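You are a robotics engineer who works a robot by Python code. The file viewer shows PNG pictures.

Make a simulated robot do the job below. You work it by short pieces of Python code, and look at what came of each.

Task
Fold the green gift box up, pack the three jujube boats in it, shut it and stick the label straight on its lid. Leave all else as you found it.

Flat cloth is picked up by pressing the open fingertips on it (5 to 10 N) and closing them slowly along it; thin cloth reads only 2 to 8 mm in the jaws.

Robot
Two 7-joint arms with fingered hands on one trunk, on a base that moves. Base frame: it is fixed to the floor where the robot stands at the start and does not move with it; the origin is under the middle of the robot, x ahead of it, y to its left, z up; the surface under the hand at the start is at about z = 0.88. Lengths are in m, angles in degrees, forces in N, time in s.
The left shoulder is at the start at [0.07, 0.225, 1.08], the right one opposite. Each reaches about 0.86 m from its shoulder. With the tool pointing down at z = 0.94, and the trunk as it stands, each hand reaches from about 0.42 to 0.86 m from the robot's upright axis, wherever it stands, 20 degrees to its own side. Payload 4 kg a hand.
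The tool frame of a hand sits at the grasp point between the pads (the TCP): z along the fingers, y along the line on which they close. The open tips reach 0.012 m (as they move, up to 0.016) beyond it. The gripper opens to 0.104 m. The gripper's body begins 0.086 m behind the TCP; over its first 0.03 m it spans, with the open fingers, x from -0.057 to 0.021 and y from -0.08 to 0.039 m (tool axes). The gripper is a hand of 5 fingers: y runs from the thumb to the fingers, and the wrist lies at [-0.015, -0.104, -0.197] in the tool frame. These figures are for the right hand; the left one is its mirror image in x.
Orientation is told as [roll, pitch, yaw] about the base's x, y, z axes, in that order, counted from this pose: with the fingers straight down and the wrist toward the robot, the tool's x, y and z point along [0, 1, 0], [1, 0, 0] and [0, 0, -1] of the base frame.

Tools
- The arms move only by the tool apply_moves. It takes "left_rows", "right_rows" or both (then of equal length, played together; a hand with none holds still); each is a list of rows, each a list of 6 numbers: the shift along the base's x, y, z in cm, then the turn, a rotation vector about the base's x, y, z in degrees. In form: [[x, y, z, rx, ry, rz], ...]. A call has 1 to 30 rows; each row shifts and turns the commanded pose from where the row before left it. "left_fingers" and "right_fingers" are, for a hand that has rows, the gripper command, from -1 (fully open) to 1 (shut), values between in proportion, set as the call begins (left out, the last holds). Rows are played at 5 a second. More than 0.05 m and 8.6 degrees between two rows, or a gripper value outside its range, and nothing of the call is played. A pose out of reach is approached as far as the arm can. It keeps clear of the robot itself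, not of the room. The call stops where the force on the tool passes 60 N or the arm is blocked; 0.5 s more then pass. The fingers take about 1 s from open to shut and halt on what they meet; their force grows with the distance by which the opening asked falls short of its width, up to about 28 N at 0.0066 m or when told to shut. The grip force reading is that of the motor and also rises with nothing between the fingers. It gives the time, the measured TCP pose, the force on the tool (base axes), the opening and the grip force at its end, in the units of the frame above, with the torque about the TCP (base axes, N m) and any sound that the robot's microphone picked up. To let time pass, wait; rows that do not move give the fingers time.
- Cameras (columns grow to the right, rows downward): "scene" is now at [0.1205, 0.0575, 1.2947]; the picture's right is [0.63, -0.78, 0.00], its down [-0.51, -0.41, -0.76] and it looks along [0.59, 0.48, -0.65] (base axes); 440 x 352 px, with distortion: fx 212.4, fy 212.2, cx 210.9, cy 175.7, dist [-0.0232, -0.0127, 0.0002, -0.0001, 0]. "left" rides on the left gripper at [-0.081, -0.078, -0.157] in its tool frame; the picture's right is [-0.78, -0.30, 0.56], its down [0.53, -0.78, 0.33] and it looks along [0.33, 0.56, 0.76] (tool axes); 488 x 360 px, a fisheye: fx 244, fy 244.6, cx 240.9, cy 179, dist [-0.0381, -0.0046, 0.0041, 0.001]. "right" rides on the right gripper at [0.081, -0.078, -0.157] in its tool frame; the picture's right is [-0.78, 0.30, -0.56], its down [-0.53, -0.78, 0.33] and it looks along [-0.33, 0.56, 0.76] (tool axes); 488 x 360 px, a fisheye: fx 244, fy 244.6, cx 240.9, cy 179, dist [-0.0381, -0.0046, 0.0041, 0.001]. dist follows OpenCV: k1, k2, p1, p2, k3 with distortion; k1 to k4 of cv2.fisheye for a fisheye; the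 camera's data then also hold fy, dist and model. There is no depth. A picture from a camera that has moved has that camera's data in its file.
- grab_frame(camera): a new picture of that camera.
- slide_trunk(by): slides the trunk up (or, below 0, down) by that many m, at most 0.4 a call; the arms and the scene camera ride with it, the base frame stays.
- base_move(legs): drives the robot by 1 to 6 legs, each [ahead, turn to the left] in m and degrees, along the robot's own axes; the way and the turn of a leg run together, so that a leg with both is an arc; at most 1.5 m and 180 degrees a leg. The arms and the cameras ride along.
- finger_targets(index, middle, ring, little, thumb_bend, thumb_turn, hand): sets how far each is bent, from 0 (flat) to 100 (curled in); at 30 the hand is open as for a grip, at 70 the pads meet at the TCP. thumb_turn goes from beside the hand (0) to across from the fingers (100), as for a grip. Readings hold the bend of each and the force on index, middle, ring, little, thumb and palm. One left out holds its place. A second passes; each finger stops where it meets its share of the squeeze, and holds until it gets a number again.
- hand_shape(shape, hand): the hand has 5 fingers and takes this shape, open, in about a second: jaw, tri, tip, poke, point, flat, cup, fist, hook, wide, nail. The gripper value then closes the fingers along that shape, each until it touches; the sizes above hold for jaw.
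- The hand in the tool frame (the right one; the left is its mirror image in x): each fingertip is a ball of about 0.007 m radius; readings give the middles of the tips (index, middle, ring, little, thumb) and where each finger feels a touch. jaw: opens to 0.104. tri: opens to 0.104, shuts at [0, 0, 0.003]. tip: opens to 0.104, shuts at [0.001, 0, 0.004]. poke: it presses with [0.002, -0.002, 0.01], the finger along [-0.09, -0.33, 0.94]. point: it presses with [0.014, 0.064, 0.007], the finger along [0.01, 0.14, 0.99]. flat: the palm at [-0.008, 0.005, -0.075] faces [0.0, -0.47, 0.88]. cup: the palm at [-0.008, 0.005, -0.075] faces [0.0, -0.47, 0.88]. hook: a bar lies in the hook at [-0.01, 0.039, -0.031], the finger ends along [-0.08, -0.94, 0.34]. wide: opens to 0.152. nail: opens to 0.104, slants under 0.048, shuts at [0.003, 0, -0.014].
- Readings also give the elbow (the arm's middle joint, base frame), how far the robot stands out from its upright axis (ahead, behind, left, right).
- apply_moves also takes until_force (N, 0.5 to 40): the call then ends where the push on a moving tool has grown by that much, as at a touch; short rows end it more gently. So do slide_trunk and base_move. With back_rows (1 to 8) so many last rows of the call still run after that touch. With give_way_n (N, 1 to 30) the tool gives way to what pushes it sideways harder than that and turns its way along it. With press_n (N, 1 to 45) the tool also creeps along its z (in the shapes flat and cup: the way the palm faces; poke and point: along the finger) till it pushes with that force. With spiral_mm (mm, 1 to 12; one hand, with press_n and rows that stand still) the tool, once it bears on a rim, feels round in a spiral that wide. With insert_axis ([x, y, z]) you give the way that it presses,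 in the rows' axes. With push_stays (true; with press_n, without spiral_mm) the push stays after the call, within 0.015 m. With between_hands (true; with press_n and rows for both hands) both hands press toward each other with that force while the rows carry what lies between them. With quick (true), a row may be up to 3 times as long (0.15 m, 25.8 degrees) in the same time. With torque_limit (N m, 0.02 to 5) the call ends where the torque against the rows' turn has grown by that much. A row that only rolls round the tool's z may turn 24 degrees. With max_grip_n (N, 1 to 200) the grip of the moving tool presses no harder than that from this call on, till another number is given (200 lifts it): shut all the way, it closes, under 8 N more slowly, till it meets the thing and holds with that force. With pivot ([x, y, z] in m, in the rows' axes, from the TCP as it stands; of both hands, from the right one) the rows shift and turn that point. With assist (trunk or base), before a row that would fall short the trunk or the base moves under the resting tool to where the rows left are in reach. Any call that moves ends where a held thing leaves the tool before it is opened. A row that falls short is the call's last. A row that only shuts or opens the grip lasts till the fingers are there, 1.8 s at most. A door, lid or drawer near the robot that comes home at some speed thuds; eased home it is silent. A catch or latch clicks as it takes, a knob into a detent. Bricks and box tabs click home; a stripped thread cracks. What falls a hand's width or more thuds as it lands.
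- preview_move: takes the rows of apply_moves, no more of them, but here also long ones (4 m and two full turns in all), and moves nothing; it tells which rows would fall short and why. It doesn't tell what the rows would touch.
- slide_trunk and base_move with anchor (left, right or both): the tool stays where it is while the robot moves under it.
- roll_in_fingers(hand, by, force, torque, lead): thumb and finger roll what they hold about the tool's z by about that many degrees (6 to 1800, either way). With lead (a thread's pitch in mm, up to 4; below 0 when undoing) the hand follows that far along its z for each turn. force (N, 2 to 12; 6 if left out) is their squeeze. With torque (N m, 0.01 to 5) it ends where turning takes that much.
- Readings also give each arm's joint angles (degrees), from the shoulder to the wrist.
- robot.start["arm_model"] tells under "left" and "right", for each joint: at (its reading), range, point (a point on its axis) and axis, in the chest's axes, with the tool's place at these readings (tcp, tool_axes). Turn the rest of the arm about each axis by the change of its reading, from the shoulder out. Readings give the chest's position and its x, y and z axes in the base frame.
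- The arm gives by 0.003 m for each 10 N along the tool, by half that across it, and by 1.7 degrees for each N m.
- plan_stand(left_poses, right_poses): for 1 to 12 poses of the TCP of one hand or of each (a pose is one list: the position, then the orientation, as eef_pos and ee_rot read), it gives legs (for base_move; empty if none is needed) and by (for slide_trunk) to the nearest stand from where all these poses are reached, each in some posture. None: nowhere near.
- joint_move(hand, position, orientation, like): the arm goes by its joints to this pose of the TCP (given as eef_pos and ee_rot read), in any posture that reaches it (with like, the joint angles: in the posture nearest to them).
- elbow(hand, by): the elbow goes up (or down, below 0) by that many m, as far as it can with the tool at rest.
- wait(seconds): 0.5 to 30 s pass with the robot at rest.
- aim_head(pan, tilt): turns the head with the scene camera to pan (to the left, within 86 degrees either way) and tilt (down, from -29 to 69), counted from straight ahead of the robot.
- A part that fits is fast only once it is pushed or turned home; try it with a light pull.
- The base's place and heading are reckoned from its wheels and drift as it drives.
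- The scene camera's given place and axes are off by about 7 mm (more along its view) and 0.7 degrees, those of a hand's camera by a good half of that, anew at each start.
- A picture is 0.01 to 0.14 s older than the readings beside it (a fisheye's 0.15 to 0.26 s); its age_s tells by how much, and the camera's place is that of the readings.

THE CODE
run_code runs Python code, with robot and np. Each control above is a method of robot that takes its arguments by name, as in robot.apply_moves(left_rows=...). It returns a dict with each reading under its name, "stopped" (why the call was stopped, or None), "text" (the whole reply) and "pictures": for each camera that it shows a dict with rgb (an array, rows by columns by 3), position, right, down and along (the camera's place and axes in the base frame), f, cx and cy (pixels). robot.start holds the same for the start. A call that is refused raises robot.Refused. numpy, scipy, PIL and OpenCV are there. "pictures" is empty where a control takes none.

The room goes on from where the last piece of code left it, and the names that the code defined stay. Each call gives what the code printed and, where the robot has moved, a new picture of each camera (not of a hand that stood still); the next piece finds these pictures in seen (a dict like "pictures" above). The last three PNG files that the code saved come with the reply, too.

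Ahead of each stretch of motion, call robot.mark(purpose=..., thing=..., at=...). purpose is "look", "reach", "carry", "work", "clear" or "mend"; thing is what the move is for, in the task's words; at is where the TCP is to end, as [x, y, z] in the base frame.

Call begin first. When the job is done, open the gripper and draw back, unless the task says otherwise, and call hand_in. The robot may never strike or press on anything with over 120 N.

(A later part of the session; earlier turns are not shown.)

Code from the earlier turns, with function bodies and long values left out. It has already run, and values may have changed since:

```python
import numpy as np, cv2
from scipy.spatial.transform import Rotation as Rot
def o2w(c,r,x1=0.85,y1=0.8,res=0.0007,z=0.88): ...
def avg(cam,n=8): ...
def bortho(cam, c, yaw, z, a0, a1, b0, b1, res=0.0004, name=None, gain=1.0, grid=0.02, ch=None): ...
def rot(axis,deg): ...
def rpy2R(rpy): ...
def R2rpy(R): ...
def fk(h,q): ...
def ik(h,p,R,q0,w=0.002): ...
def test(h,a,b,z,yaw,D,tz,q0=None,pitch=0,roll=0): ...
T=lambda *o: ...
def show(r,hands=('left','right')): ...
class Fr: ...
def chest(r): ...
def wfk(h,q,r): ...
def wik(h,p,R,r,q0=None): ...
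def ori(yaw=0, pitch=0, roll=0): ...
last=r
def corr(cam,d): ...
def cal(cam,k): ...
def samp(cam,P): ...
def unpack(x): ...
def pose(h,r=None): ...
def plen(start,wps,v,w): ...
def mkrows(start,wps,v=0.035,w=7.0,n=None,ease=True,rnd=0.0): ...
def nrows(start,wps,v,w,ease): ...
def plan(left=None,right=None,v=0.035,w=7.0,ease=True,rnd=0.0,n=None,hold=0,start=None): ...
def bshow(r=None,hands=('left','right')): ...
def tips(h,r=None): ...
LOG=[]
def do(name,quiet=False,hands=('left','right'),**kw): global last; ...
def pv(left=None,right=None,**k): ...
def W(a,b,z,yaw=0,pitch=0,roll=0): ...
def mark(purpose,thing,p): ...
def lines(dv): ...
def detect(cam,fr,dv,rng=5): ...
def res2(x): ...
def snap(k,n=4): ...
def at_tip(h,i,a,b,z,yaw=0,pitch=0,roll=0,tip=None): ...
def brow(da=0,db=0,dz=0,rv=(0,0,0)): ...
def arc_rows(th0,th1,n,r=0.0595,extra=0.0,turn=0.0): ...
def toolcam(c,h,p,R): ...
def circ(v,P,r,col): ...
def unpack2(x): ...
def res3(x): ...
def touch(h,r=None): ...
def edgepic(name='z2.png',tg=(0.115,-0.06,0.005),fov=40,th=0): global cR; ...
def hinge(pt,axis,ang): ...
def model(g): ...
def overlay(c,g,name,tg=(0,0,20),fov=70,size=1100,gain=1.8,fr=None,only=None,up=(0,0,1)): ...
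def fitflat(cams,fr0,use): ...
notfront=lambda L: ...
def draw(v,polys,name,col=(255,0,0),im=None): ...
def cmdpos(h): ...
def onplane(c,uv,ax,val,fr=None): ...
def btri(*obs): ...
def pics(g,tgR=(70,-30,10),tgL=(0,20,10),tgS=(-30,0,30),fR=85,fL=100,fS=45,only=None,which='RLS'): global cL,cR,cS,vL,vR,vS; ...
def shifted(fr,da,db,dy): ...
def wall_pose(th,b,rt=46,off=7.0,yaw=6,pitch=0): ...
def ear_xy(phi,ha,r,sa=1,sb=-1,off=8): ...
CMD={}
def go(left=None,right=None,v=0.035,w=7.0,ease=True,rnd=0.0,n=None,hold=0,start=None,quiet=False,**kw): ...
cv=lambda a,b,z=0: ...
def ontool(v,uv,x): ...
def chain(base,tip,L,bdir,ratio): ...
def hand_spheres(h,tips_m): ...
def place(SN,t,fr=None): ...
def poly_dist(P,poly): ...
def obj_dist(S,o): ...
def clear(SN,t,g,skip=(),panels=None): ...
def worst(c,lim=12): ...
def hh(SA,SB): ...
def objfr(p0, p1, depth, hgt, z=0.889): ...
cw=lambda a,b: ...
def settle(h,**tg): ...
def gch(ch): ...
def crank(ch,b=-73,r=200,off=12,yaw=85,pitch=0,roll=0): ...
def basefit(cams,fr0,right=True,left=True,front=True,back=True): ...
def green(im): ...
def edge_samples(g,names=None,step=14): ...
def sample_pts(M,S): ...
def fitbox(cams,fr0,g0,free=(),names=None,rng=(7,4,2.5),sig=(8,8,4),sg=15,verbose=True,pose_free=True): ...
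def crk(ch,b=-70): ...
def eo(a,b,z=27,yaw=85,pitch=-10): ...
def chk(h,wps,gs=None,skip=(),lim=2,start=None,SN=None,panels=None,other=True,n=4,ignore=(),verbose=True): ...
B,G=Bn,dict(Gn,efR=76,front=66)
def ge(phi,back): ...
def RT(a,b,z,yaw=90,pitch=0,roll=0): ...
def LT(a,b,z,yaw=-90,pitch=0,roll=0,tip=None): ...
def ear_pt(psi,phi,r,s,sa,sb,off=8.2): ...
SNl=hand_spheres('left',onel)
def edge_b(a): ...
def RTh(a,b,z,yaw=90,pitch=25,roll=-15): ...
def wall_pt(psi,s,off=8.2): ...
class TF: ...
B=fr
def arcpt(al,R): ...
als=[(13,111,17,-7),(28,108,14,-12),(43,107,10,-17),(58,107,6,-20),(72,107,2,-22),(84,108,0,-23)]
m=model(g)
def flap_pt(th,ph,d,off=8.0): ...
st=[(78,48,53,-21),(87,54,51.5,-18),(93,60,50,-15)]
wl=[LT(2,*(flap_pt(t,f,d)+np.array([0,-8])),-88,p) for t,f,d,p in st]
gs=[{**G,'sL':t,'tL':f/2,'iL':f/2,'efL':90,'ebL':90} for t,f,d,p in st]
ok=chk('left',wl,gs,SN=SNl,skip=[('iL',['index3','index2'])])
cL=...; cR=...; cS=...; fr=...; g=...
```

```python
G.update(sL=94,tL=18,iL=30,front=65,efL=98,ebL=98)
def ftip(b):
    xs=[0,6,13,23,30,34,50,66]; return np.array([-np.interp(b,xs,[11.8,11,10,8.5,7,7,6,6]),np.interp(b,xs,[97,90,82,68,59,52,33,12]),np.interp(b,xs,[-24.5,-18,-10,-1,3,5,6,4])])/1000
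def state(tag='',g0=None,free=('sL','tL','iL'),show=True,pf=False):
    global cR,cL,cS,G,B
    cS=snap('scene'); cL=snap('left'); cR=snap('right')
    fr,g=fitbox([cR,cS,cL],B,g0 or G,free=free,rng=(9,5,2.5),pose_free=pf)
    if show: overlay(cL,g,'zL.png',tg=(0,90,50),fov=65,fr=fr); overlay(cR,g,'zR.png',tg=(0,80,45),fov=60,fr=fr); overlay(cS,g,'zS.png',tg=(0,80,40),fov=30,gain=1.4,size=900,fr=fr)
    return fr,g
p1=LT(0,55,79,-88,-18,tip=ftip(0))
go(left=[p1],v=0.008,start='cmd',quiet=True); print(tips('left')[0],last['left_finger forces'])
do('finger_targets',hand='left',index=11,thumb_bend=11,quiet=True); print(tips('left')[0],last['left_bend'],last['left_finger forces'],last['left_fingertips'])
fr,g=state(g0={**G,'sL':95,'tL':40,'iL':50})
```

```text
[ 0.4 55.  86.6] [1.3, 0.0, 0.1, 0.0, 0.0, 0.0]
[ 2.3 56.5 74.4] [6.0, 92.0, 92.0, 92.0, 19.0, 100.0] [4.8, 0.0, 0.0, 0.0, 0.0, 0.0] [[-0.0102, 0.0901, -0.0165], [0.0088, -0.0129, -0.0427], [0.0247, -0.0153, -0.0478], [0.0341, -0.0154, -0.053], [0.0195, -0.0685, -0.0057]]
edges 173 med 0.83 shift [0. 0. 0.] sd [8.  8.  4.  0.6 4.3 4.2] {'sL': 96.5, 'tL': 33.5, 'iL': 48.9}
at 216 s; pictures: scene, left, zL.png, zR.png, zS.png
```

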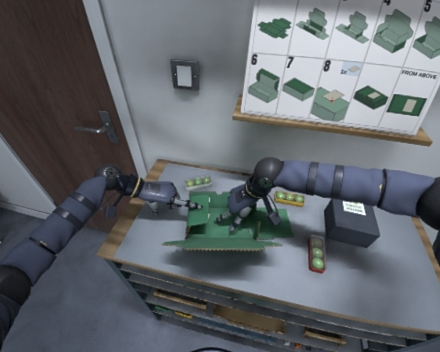

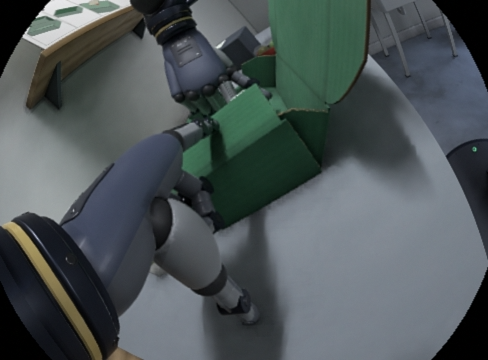

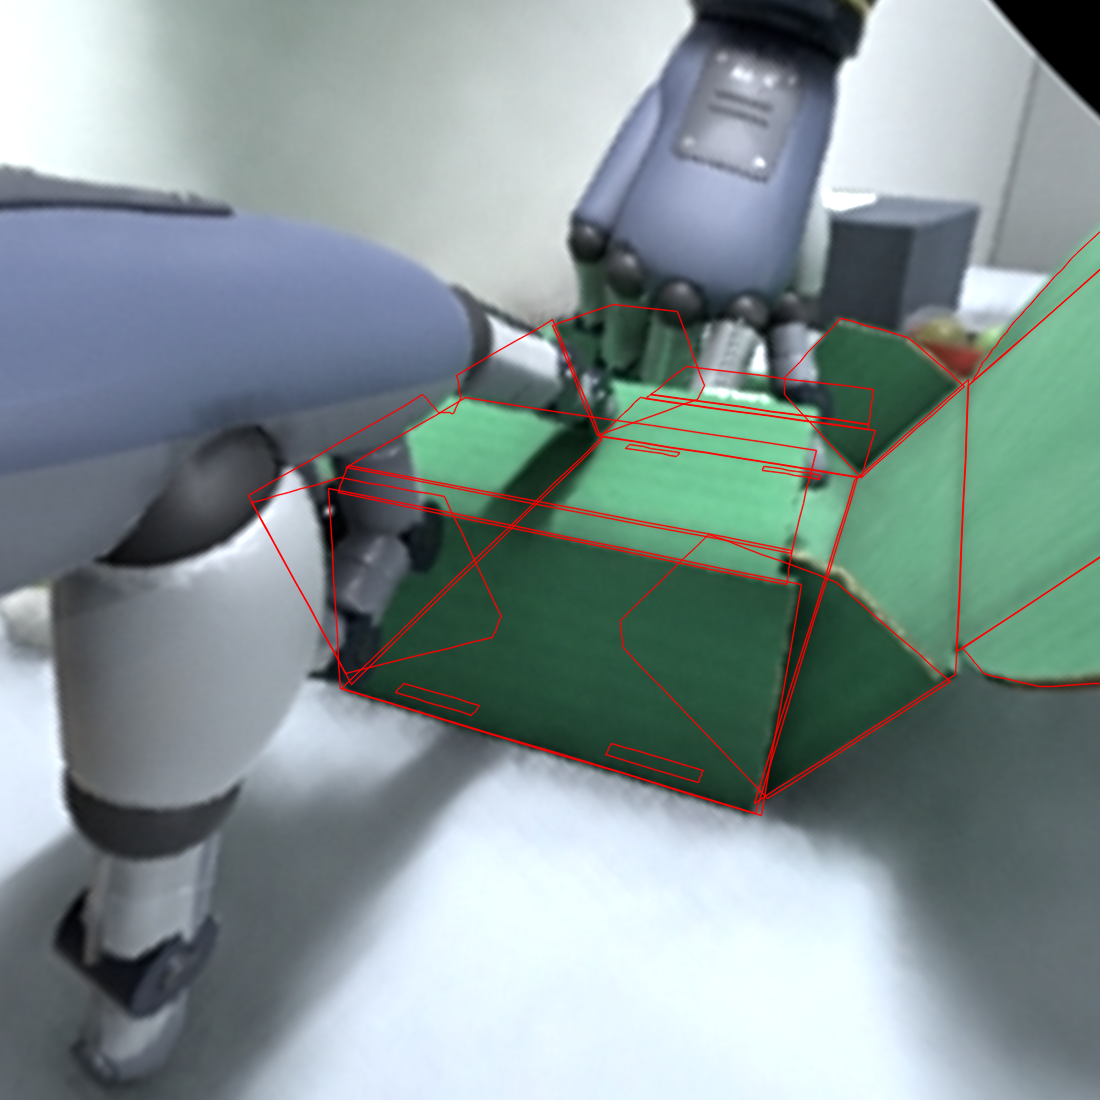

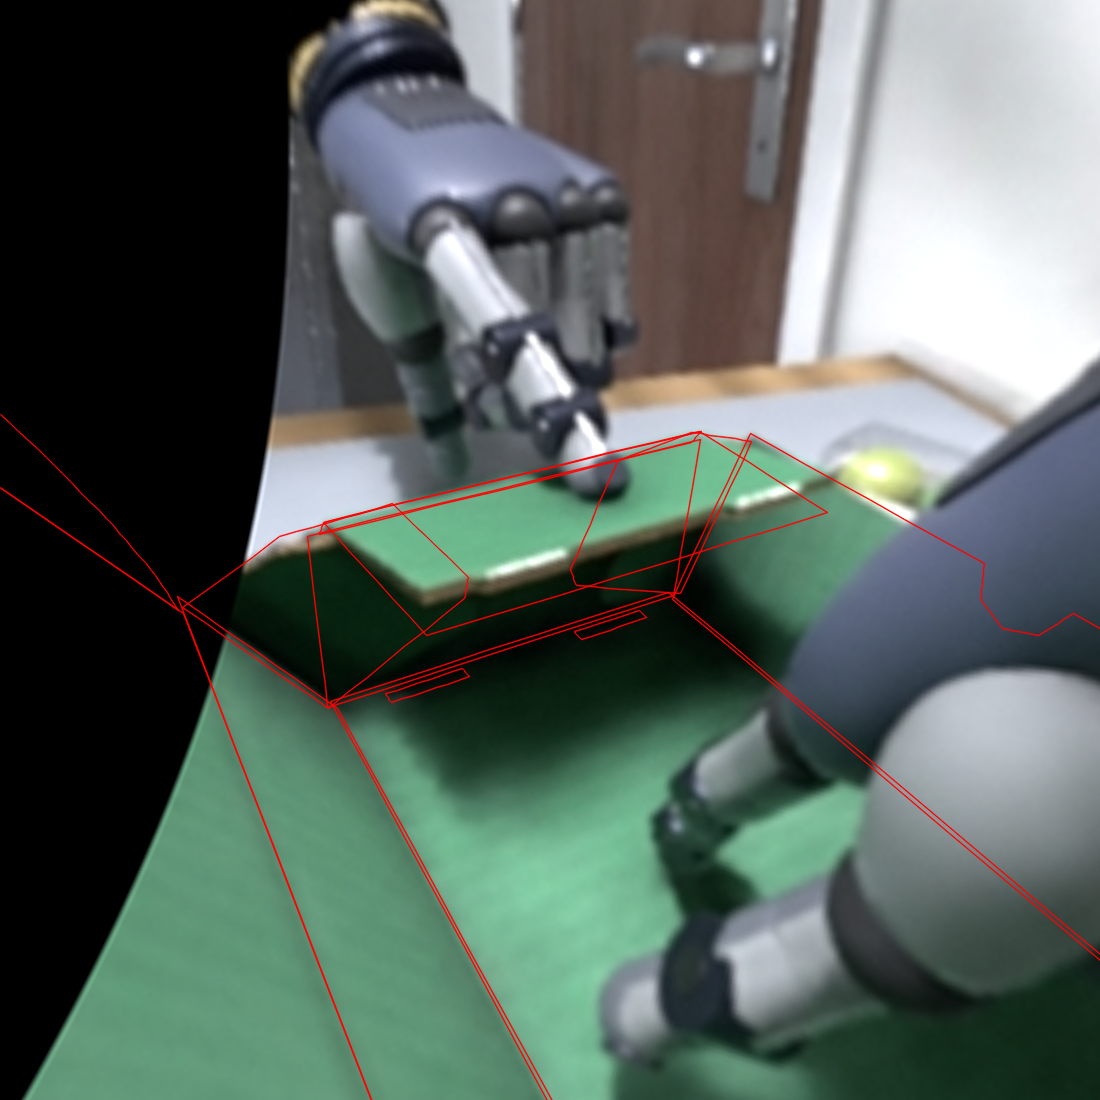

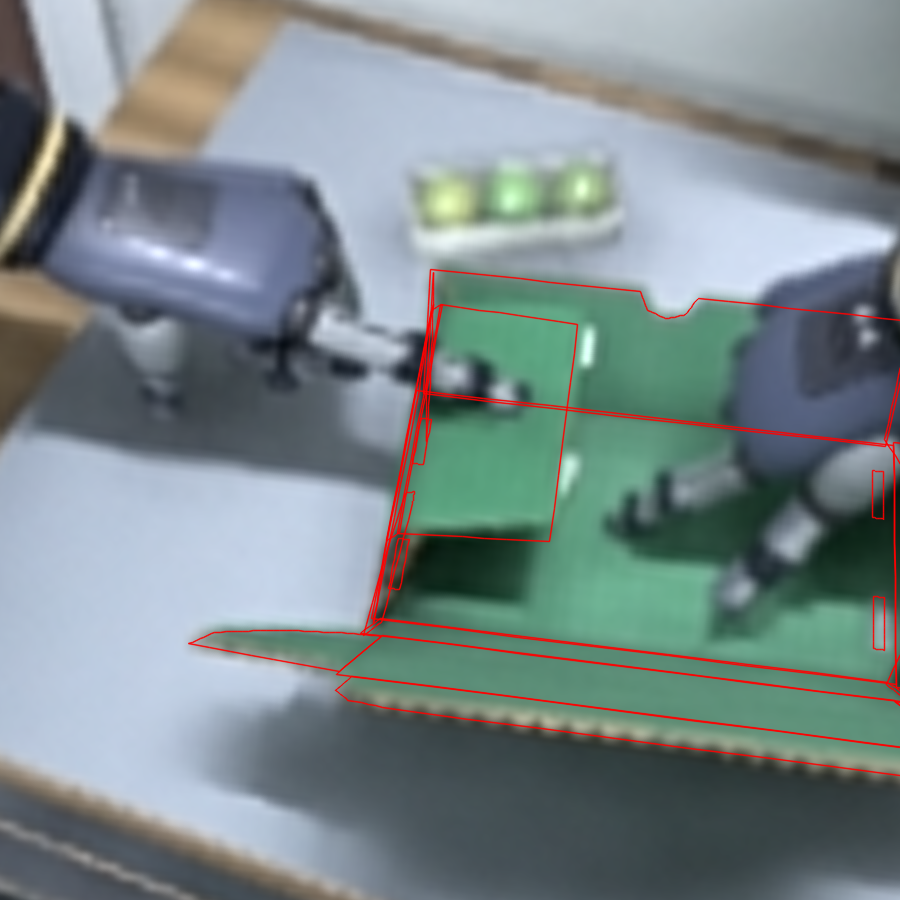

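```python
print(last['left_ft_force'], B.R.T@np.array(last['left_ft_force']), last['left_shape'], last['left_gripper_force'])
for e in LOG:
    s=str(e[:2]) if isinstance(e,tuple) else ''
    if 'max_grip' in s: print(s[:60], s[s.index('max_grip'):s.index('max_grip')+20], 'left_rows' in s[:400], 'right_rows' in s[:400])
SNl=hand_spheres('left',last['left_fingertips']); t6=np.array(last['left_fingertips'][0])
p2=LT(1,50,68,-88,-13,tip=t6)
G.update(sL=97,tL=30,iL=45)
print(worst(clear(SNl,p2,{**G,'sL':98,'tL':35,'iL':52}),15), np.round(B.l(p2[0])*1000))
go(left=[p2],v=0.005,start='cmd',hold=1,max_grip_n=200); print(tips('left')[0],last['left_finger forces'])
do('finger_targets',hand='left',index=20,thumb_bend=28); print(tips('left')[0],last['left_fingertips'])
fr,g=state(g0={**G,'sL':93,'tL':45,'iL':65},free=('sL','tL','iL','back','front'))
```

```text
[-0.5, -1.7, 4.9] [-0.99219693 -1.46817752  4.9       ] fingers 2.5
{'iL': (1.7, 'index3'), 'sL': (13.3, 'middle1'), 'tL': (13.4, 'middle1')} [  8. 134.  32.]
t 217.3 stopped None
L box [  8.7 133.4  35.6] rpy [  0.3 -13.6 -88. ] F [-0.2  0.5  5.3] gap 0.1453 fingers bend [8.0, 92.0, 92.0, 92.0, 16.0, 100.0] ff [4.9, 0.1, 0.0, 0.0, 0.0, 0.0]
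R box [ 14.1 -90.5  23.3] rpy [-15.   22.8  89.4] F [-2.   4.1 11.7] gap 0.0484 fingers bend [0.0, 92.0, 92.0, 93.0, 34.0, 40.0] ff [10.8, 0.0, 0.0, 0.1, 0.0, 0.0]
  | left_touch: [[-0.0097, 0.0859, -0.0103], -, -, -, -] | right_still pressing with: 10 | right_touch: [[0.015, 0.1006, -0.024], -, -, -, -] | left joints allow a turn about the tool's z of: [120.0, -150.0]
[ 2.  51.1 70.7] [4.9, 0.1, 0.0, 0.0, 0.0, 0.0]
t 218.6 stopped None
L box [  9.4 130.9  37.4] rpy [  0.4 -13.7 -88.2] F [-0.9 -1.7  6.2] gap 0.1309 fingers bend [9.0, 92.0, 92.0, 92.0, 28.0, 100.0] ff [6.6, 0.0, 0.0, 0.0, 0.0, 0.1]
R box [ 13.6 -91.   23. ] rpy [-15.   22.9  89.4] F [-1.1  4.7 10.6] gap 0.0486 fingers bend [0.0, 92.0, 92.0, 93.0, 34.0, 39.0] ff [10.1, 0.1, 0.0, 0.0, 0.1, 0.1]
  | left_mean force: [0.11, -0.92, 6.16] | left_touch: [[-0.0087, 0.0846, -0.0075], -, -, -, -] | right_mean force: [-1.8, 3.63, 10.12] | right_still pressing with: 10 | right_touch: [[0.014, 0.1013, -0.0232], -, -, -, -]
[ 2.8 50.5 68.9] [[-0.0091, 0.0854, -0.0117], [0.0088, -0.0129, -0.0427], [0.0247, -0.0153, -0.0478], [0.0341, -0.0154, -0.053], [0.0184, -0.0575, -0.0009]]
edges 178 med 1.01 shift [0. 0. 0.] sd [8.  8.  4.  0.4 3.3 3.3 0.1 1. ] {'sL': 98.0, 'tL': 45.0, 'iL': 34.7, 'back': 56.6, 'front': 65.2}
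at 219 s; pictures: scene, left, zL.png, zR.png, zS.png
```

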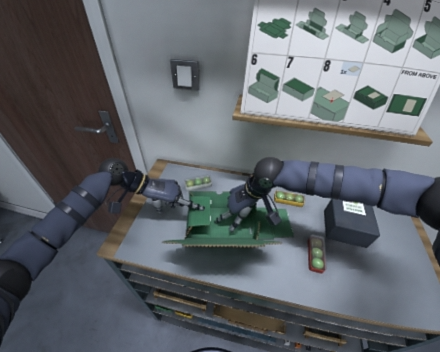

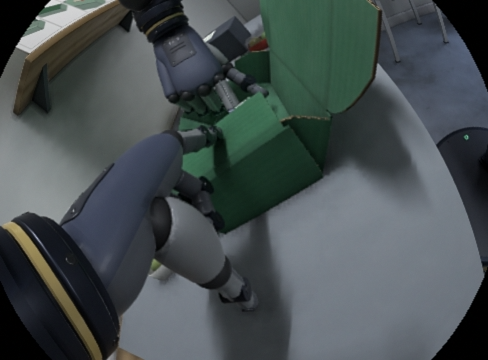

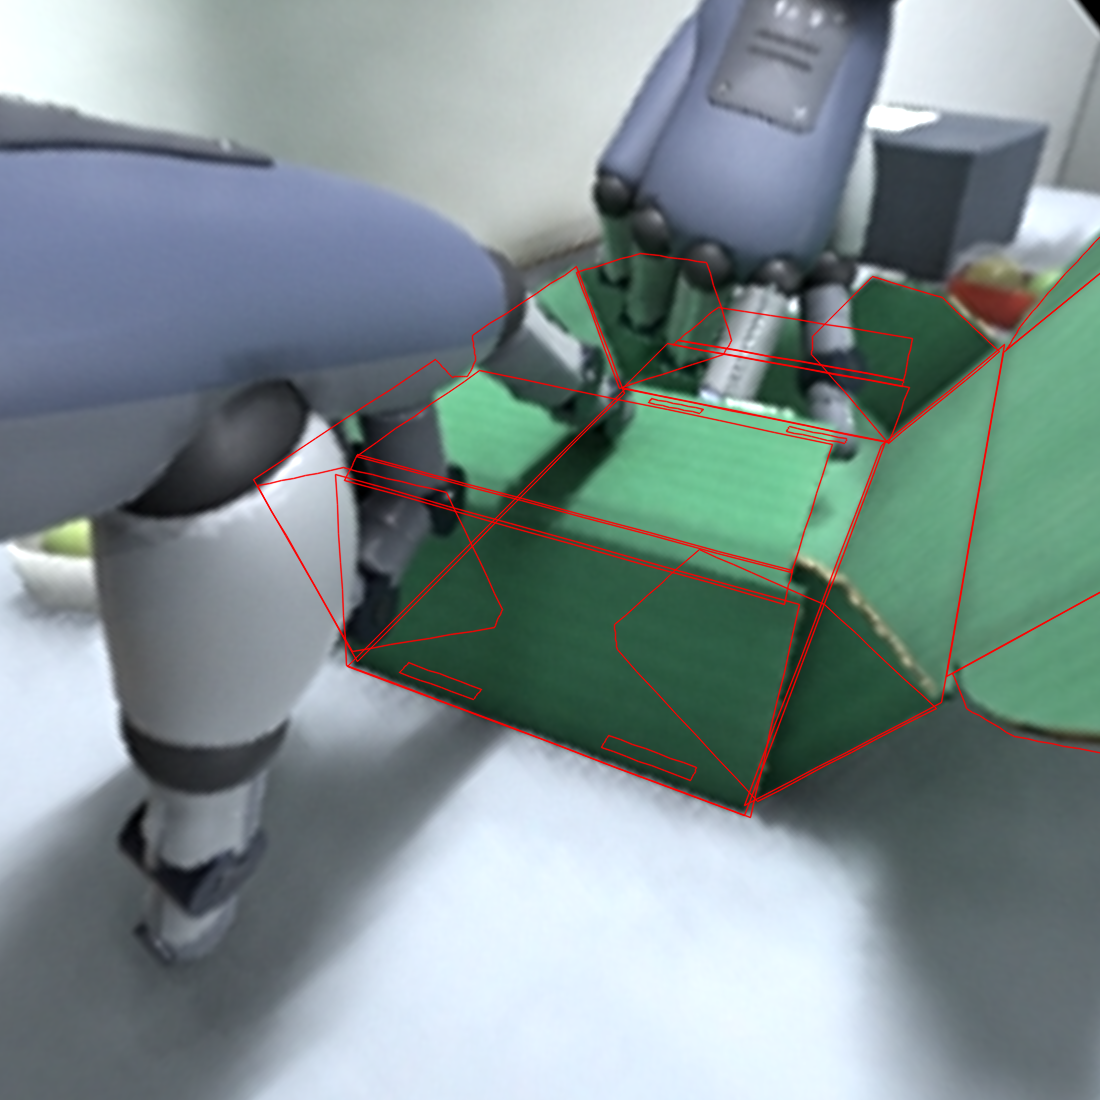

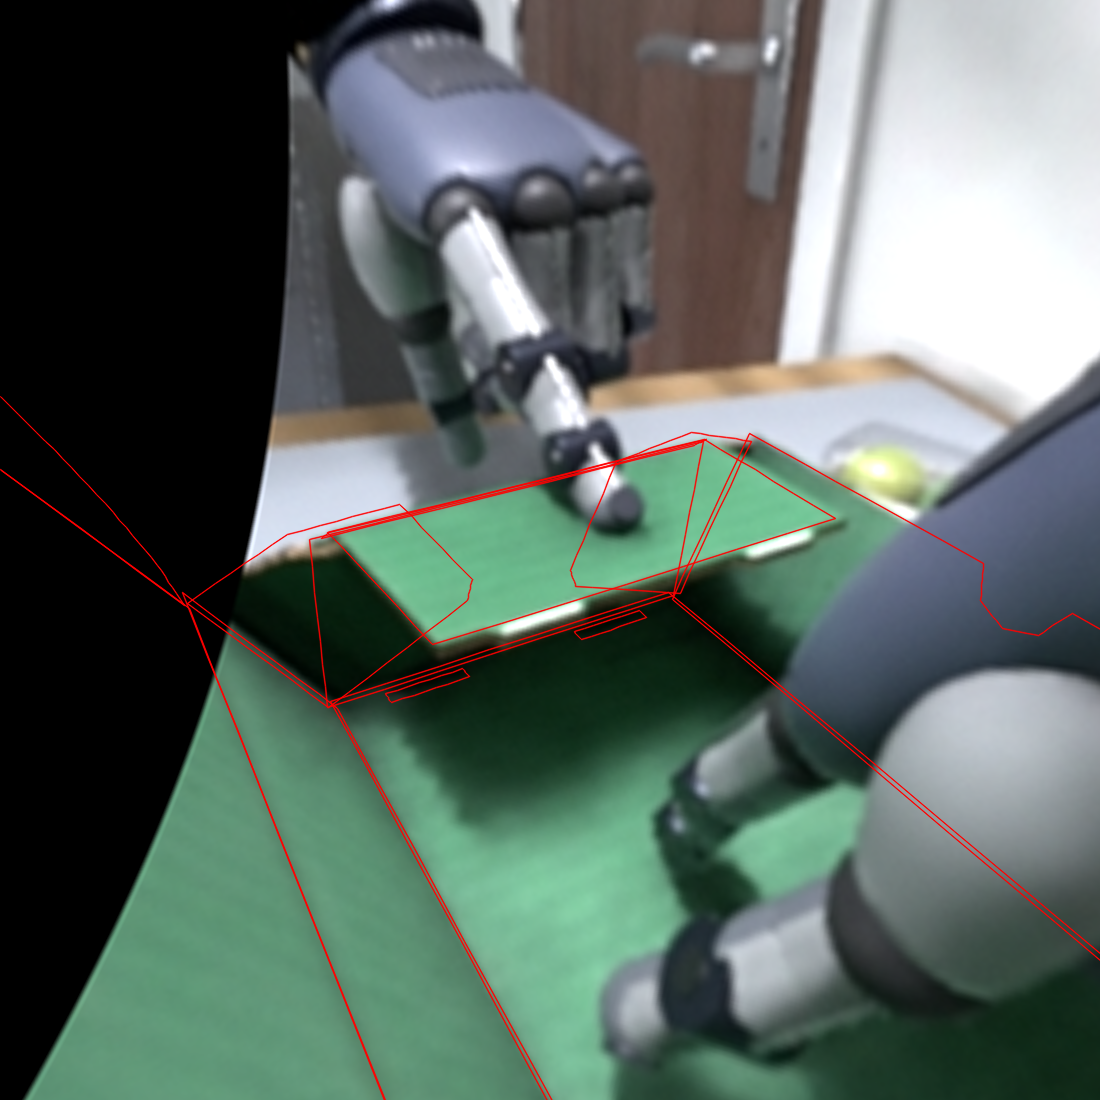

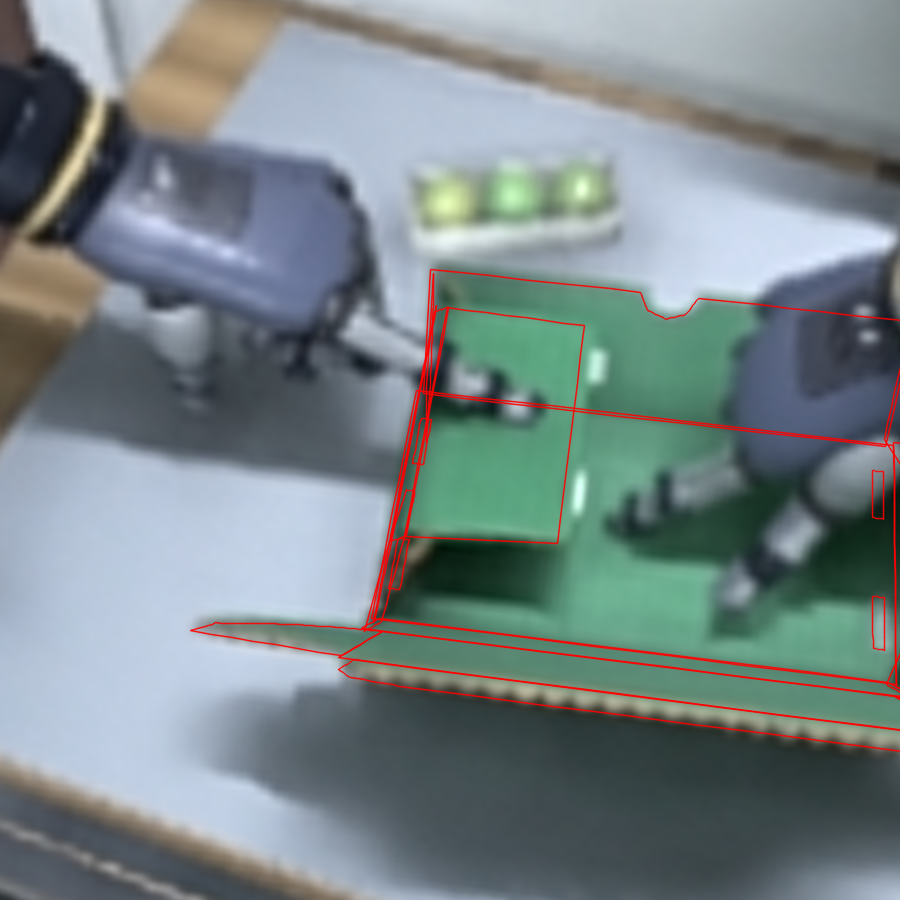

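```python
c=CMD['left']; p3=(c[0]+B.R@np.array([0,0.013,0.001]),c[1])
go(left=[p3],v=0.004,start='cmd',hold=3); print(tips('left')[0],last['left_fingertips'][0])
fr,g=state(g0={**G,'sL':89,'tL':40,'iL':60,'ebL':92,'efL':90},free=('sL','tL','iL','back','front','ebL'))
```

```text
t 220.4 stopped None
L box [  8.4 142.1  38.7] rpy [  0.5 -13.9 -88.2] F [-0.4 -2.9  7.9] gap 0.1313 fingers bend [9.0, 92.0, 92.0, 92.0, 28.0, 100.0] ff [7.1, 0.0, 0.1, 0.1, 0.0, 0.0]
R box [ 13.6 -91.   23.1] rpy [-15.   22.8  89.4] F [ 0.6  3.5 10.9] gap 0.0486 fingers bend [0.0, 92.0, 92.0, 93.0, 34.0, 38.0] ff [10.1, 0.0, 0.0, 0.0, 0.0, 0.0]
  | left_mean force: [0.1, -2.7, 7.32] | left_touch: [[-0.0082, 0.0842, -0.0081], -, -, -, -] | right_mean force: [-1.93, 4.2, 10.1] | right_still pressing with: 10 | right_touch: [[0.0139, 0.1016, -0.0225], -, -, -, -] | left joints allow a turn about the tool's z of: [120.0, -150.0]
[ 1.7 61.6 71.7] [-0.0091, 0.0858, -0.0128]
edges 182 med 0.86 shift [0. 0. 0.] sd [8.  8.  4.  0.6 4.3 4.2 0.1 1.1 1.2] {'sL': 92.2, 'tL': 28.4, 'iL': 65.0, 'back': 56.2, 'front': 63.8, 'ebL': 90.1}
at 220 s; pictures: scene, left, zL.png, zR.png, zS.png
```

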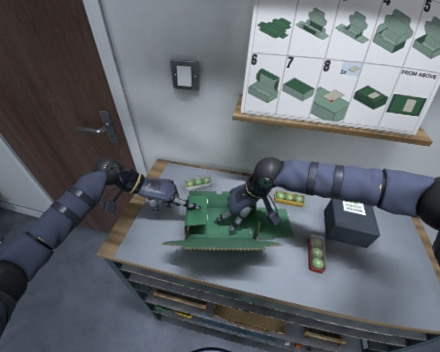

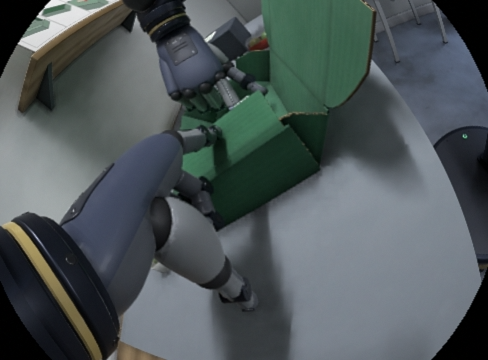

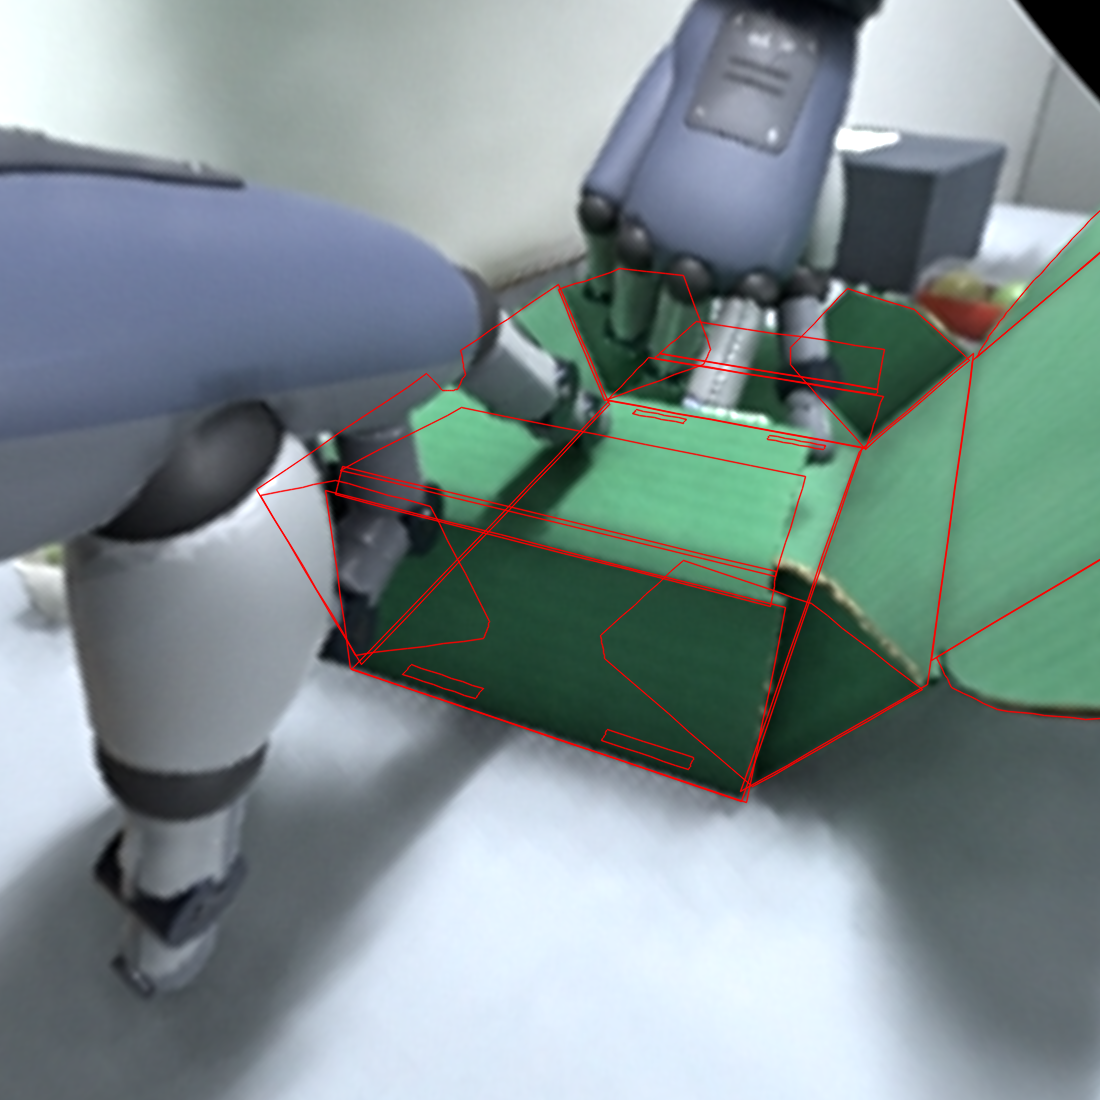

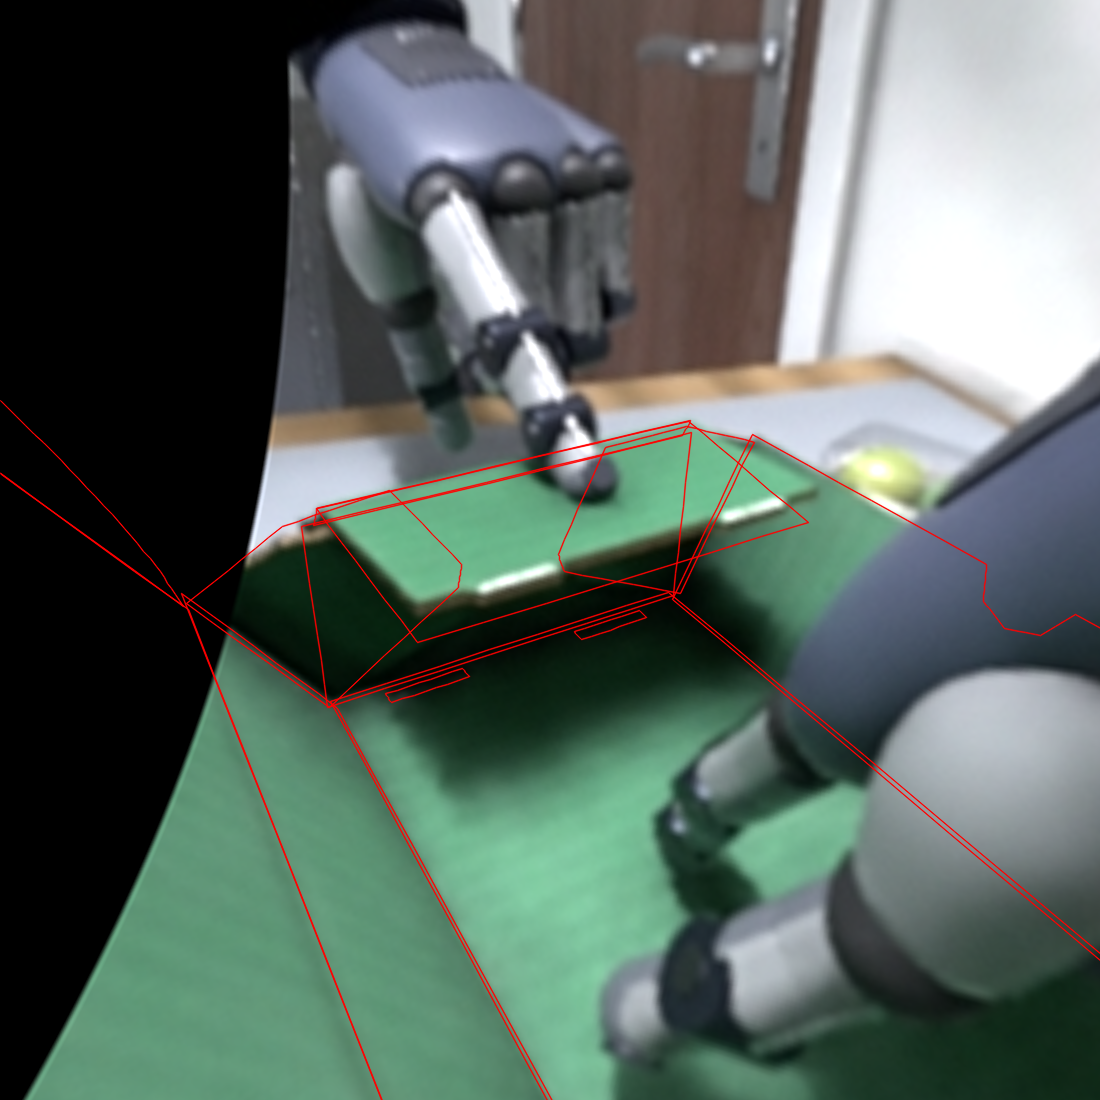

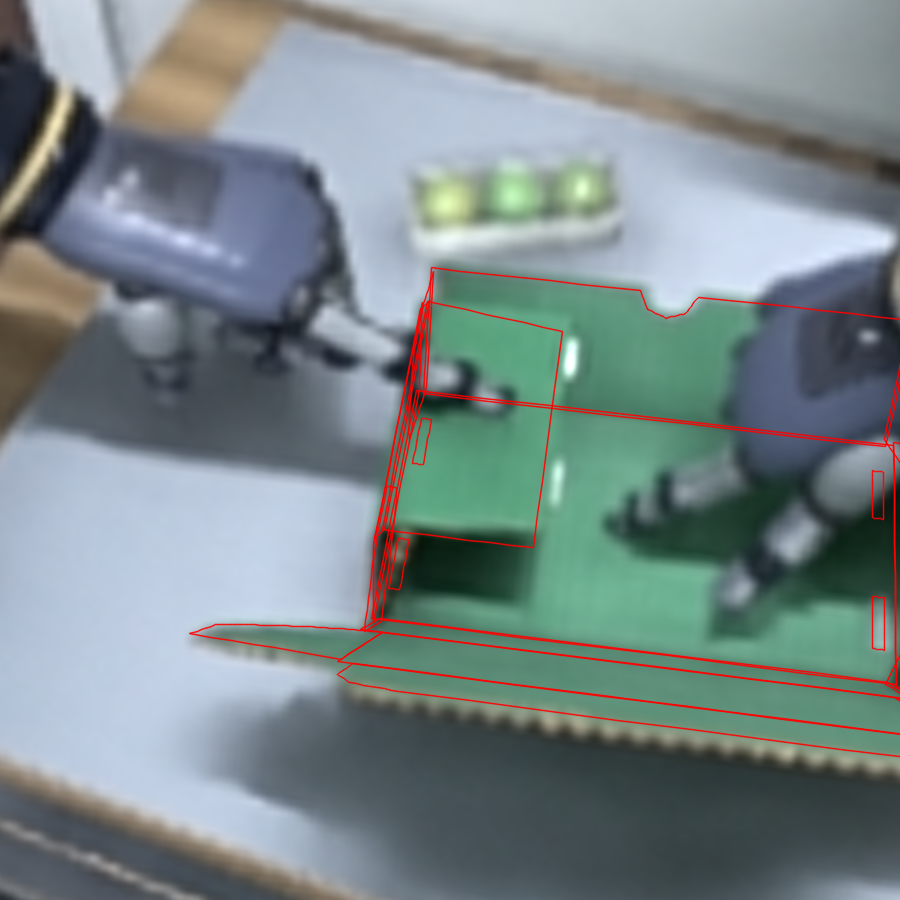

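```python
G.update(sL=91,tL=30,iL=54,back=56,front=64,ebL=100,efL=92)
flatW=[[0.012,0.097,-0.0245],[-0.011,0.105,-0.022],[-0.032,0.098,-0.024],[-0.046,0.078,-0.038],[0.0,-0.085,-0.016]]
wideW=[[0.006,0.083,-0.015],[-0.011,0.085,-0.014],[-0.029,0.084,-0.017],[-0.046,0.078,-0.038],[0.0,-0.084,-0.016]]
sqzW=[[0.006,0.067,-0.002],[-0.011,0.067,-0.001],[-0.028,0.068,-0.005],[-0.044,0.064,-0.024],[0.0,-0.067,-0.003]]
def SQ(a,b,z,rho,tw=0,yw=0):
    R=B.R@Rot.from_euler('z',yw,degrees=True).as_matrix()@Rot.from_euler('y',-tw,degrees=True).as_matrix()@Rot.from_euler('x',rho,degrees=True).as_matrix()@B.R.T@ori(0,0,0)
    return (B.w(np.array([a,b,z])/1000),R)
def tp(t,tips_): return np.round(np.array([B.l(t[0]+t[1]@np.array(x)) for x in tips_])*1000).astype(int).tolist()
print(tp(SQ(0,-80,30,60,10),flatW))
GU={**G,'back':90,'front':90,'ebR':75,'efR':77}
for nm,tips_ in (('flat',flatW),('wide',wideW)):
  SN=hand_spheres('right',tips_); res=[]
  for rho in (45,55,65):
    for tw in (0,6,12):
      for z in (12,18,24,30):
        for a in (-12,-8,-4,0,4):
          t=SQ(a,-78 if nm=='flat' else -82,z,rho,tw)
          c=clear(SN,t,G); m=min(v[0] for v in c.values())
          res.append((m,rho,tw,z,a,worst(c,6),tp(t,tips_)[::4]))
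  res.sort(key=lambda x:-x[0])
  for r_ in res[:5]: print(nm,r_)
SN=hand_spheres('right',sqzW)
for rho,z,b in ((55,30,-85),(65,36,-85),(55,36,-75),(45,30,-80)):
    t=SQ(0,b,z,rho,4); print(rho,z,b,worst(clear(SN,t,GU),10),tp(t,sqzW))
```

```text
[[92, -95, 69], [103, -105, 50], [99, -117, 32], [80, -136, 23], [-85, -94, 23]]
flat (0.2, 55, 12, 18, -12, {'back': (0.2, 'thumb2'), 'ebR': (0.5, 'thumb2'), 'front': (1.7, 'middle3'), 'wR': (1.7, 'thumb2'), 'efR': (2.2, 'middle3'), 'table': (4.5, 'thumb3')}, [[78, -91, 62], [-97, -91, 9]])
flat (-1.7, 55, 12, 18, -8, {'back': (-1.7, 'thumb2'), 'ebR': (-1.1, 'thumb2'), 'front': (1.3, 'index3'), 'efR': (3.8, 'index2'), 'wR': (3.9, 'thumb2'), 'table': (4.5, 'thumb3')}, [[82, -91, 62], [-93, -91, 9]])
flat (-2.3, 55, 12, 24, -12, {'wR': (-2.3, 'thumb2'), 'back': (-1.7, 'thumb2'), 'ebR': (-1.1, 'thumb2'), 'efR': (0.6, 'middle3'), 'front': (0.7, 'middle3'), 'lid': (5.4, 'thumb2')}, [[78, -91, 68], [-97, -91, 15]])
flat (-3.3, 55, 12, 12, -12, {'efR': (-3.3, 'index2'), 'front': (-1.9, 'index3'), 'table': (-1.5, 'thumb3'), 'back': (2.4, 'thumb2'), 'red': (2.4, 'wrist'), 'ebR': (2.8, 'thumb2'), 'wR': (4.8, 'thumb1')}, [[78, -91, 56], [-97, -91, 3]])
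flat (-3.4, 55, 12, 12, -4, {'front': (-3.4, 'index3'), 'back': (-1.7, 'thumb2'), 'table': (-1.5, 'thumb3'), 'ebR': (-1.1, 'thumb2'), 'efR': (-0.2, 'index3'), 'red': (2.9, 'wrist')}, [[86, -91, 56], [-89, -91, 3]])
wide (-4.4, 45, 0, 30, 4, {'front': (-4.4, 'index2'), 'back': (-3.8, 'thumb3'), 'ebR': (-2.5, 'thumb3'), 'efR': (-2.4, 'index2'), 'lid': (3.1, 'thumb3'), 'wR': (4.0, 'thumb3')}, [[87, -88, 45], [-80, -93, 41]])
wide (-5.0, 55, 12, 24, 0, {'back': (-5.0, 'thumb2'), 'ebR': (-4.4, 'thumb2'), 'front': (-2.8, 'index3'), 'efR': (-2.5, 'middle3')}, [[78, -91, 54], [-84, -95, 16]])
wide (-5.4, 55, 12, 18, 0, {'front': (-5.4, 'index3'), 'efR': (-4.9, 'index2'), 'back': (-2.9, 'thumb2'), 'ebR': (-2.7, 'thumb2'), 'table': (4.7, 'thumb3')}, [[78, -91, 48], [-84, -95, 10]])
wide (-5.6, 55, 6, 12, 4, {'back': (-5.6, 'thumb2'), 'ebR': (-5.3, 'thumb2'), 'front': (-4.4, 'index2'), 'efR': (-4.3, 'index2'), 'table': (0.1, 'little3')}, [[85, -91, 34], [-80, -95, 12]])
wide (-5.7, 55, 12, 30, 0, {'back': (-5.7, 'thumb3'), 'ebR': (-5.7, 'thumb3'), 'efR': (-5.1, 'middle3'), 'front': (-4.4, 'middle3'), 'wR': (3.4, 'thumb2'), 'lid': (5.3, 'thumb2')}, [[78, -91, 60], [-84, -95, 22]])
55 30 -85 {'wR': (-4.8, 'thumb1'), 'ebR': (-3.8, 'thumb2'), 'efR': (-3.6, 'index2'), 'back': (-3.3, 'thumb2'), 'front': (-2.9, 'index2'), 'sR': (6.3, 'little3'), 'lid': (6.4, 'thumb2'), 'table': (7.9, 'little3')} [[66, -83, 41], [67, -92, 26], [69, -105, 15], [65, -130, 12], [-67, -87, 27]]
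65 36 -85 {'ebR': (-2.6, 'thumb2'), 'back': (-2.5, 'thumb2'), 'front': (-1.9, 'index2'), 'efR': (-1.9, 'index2'), 'wR': (1.5, 'thumb1'), 'sR': (5.2, 'little3'), 'table': (6.5, 'little3'), 'lid': (7.0, 'thumb2')} [[66, -84, 47], [68, -91, 31], [69, -101, 18], [66, -125, 11], [-67, -88, 33]]
55 36 -75 {'wR': (-11.0, 'thumb2'), 'back': (-7.1, 'thumb2'), 'ebR': (-6.4, 'thumb2'), 'lid': (-3.6, 'thumb2'), 'front': (-2.6, 'index2'), 'efR': (0.1, 'index2')} [[66, -73, 47], [67, -82, 32], [69, -95, 21], [65, -120, 18], [-67, -77, 33]]
45 30 -80 {'wR': (-10.6, 'thumb2'), 'ebR': (-7.5, 'thumb2'), 'back': (-6.9, 'thumb2'), 'front': (-4.3, 'index2'), 'lid': (-2.5, 'thumb2'), 'efR': (-2.5, 'index2')} [[66, -77, 40], [67, -88, 28], [69, -103, 19], [65, -128, 20], [-67, -82, 27]]
at 220 s; pictures: none, as the robot has not moved
```

```python
from scipy.optimize import minimize
import time
SNf=hand_spheres('right',flatW)
pan=None
def score(x,SN=SNf,tips_=flatW,g=G,want=3):
    t=SQ(*x); c=clear(SN,t,g); m=min(v[0] for v in c.values())
    T=np.array([B.l(t[0]+t[1]@np.array(q)) for q in tips_])*1000
    th=T[4]; dth=th[1]+100
    # fingers: best depth among fingers that are below the wall top and outside the wall
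    df=max(min(T[i][1]+100,(52-T[i][2])*2) for i in (0,1,2))
    out_t=-(th[0]+57.7+th[2]/np.tan(np.radians(56))); out_f=min(T[i][0]-57.7-T[i][2]/np.tan(np.radians(64)) for i in (0,1))
    return -min(dth,df)+6*max(0,want-m)+3*max(0,8-out_t)+3*max(0,6-out_f), dth,df,m
t0=time.time(); best=[]
for x0 in ([-12,-78,18,55,12,0],[-8,-80,22,45,6,12],[-8,-80,26,60,10,-12]):
    r_=minimize(lambda x:score(x)[0],x0,method='Nelder-Mead',options=dict(maxfev=350,initial_simplex=np.array([x0]+[np.array(x0)+np.eye(6)[i]*[5,6,5,8,5,10][i] for i in range(6)])))
    print(np.round(r_.x,1),np.round(score(r_.x),1),tp(SQ(*r_.x),flatW),worst(clear(SNf,SQ(*r_.x),G),8),round(time.time()-t0))
```

```text
[ -0.1 -90.7  15.3  53.7   7.6  -0.1] [ 3.5 -3.5 -3.5  3. ] [[93, -103, 52], [103, -115, 33], [99, -129, 17], [79, -149, 11], [-86, -104, 13]] {'back': (3.0, 'thumb2'), 'front': (3.1, 'index3'), 'ebR': (3.6, 'thumb2'), 'efR': (3.7, 'index3'), 'table': (6.9, 'little3')} 5
[  1.6 -84.   16.5  56.4  11.6   3.4] [ 2.4 -2.4 -2.3  3. ] [[93, -92, 59], [105, -102, 41], [102, -116, 23], [85, -136, 15], [-83, -102, 8]] {'back': (3.0, 'thumb2'), 'red': (3.0, 'wrist'), 'front': (3.1, 'index3'), 'table': (3.3, 'thumb3'), 'ebR': (3.6, 'thumb2'), 'efR': (5.1, 'index3')} 9
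[ -0.3 -81.6  21.1  59.5   9.4   5.5] [ 3.5 -3.5  3.9  3. ] [[93, -88, 59], [105, -96, 40], [102, -109, 22], [85, -130, 14], [-84, -103, 15]] {'back': (3.0, 'thumb3'), 'red': (3.0, 'wrist'), 'ebR': (3.3, 'thumb3'), 'front': (3.6, 'index3'), 'efR': (6.0, 'index2')} 14
at 220 s; pictures: none, as the robot has not moved
```

```python
do('finger_targets',hand='left',index=9,quiet=True); print(last['left_finger forces'],last['left_fingertips'][0])
c=CMD['left']; p4=(c[0]+B.R@np.array([0,0.004,0.014]),c[1])
go(left=[p4],v=0.006,start='cmd',hold=2); print(tips('left')[0],last['left_fingertips'][0])
fr,g=state(g0={**G,'sL':87,'tL':30,'iL':48,'ebL':88,'efL':88},free=('sL','tL','iL','back','front','ebL'))
```

```text
[1.5, 0.0, 0.1, 0.1, 0.0, 0.1] [-0.0114, 0.0928, -0.0213]
t 223.4 stopped None
L box [  6.6 150.5  47.7] rpy [  0.3 -12.8 -88. ] F [ 0.7  0.3 -0.3] gap 0.1473 fingers bend [0.0, 92.0, 92.0, 92.0, 28.0, 100.0] ff [0.5, 0.0, 0.0, 0.1, 0.0, 0.0]
R box [ 13.7 -90.3  23.6] rpy [-14.9  22.9  89.4] F [-1.4  3.5  9.9] gap 0.0485 fingers bend [0.0, 92.0, 92.0, 93.0, 34.0, 39.0] ff [10.2, 0.0, 0.0, 0.0, 0.0, 0.1]
  | left_mean force: [-0.19, 0.78, 0.26] | left_touch: [[-0.012, 0.1014, -0.0214], -, -, -, -] | right_mean force: [-2.03, 3.73, 10.33] | right_still pressing with: 10 | right_touch: [[0.0142, 0.1004, -0.022], -, -, -, -] | left joints allow a turn about the tool's z of: [120.0, -140.0]
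[-2.6 59.3 96.5] [-0.0123, 0.0994, -0.0275]
edges 165 med 0.84 shift [0. 0. 0.] sd [8.  8.  4.  0.6 8.8 9.  0.1 3.  2.2] {'sL': 91.5, 'tL': 18.8, 'iL': 62.7, 'back': 56.2, 'front': 60.2, 'ebL': 102.7}
at 224 s; pictures: scene, left, zL.png, zR.png, zS.png
```

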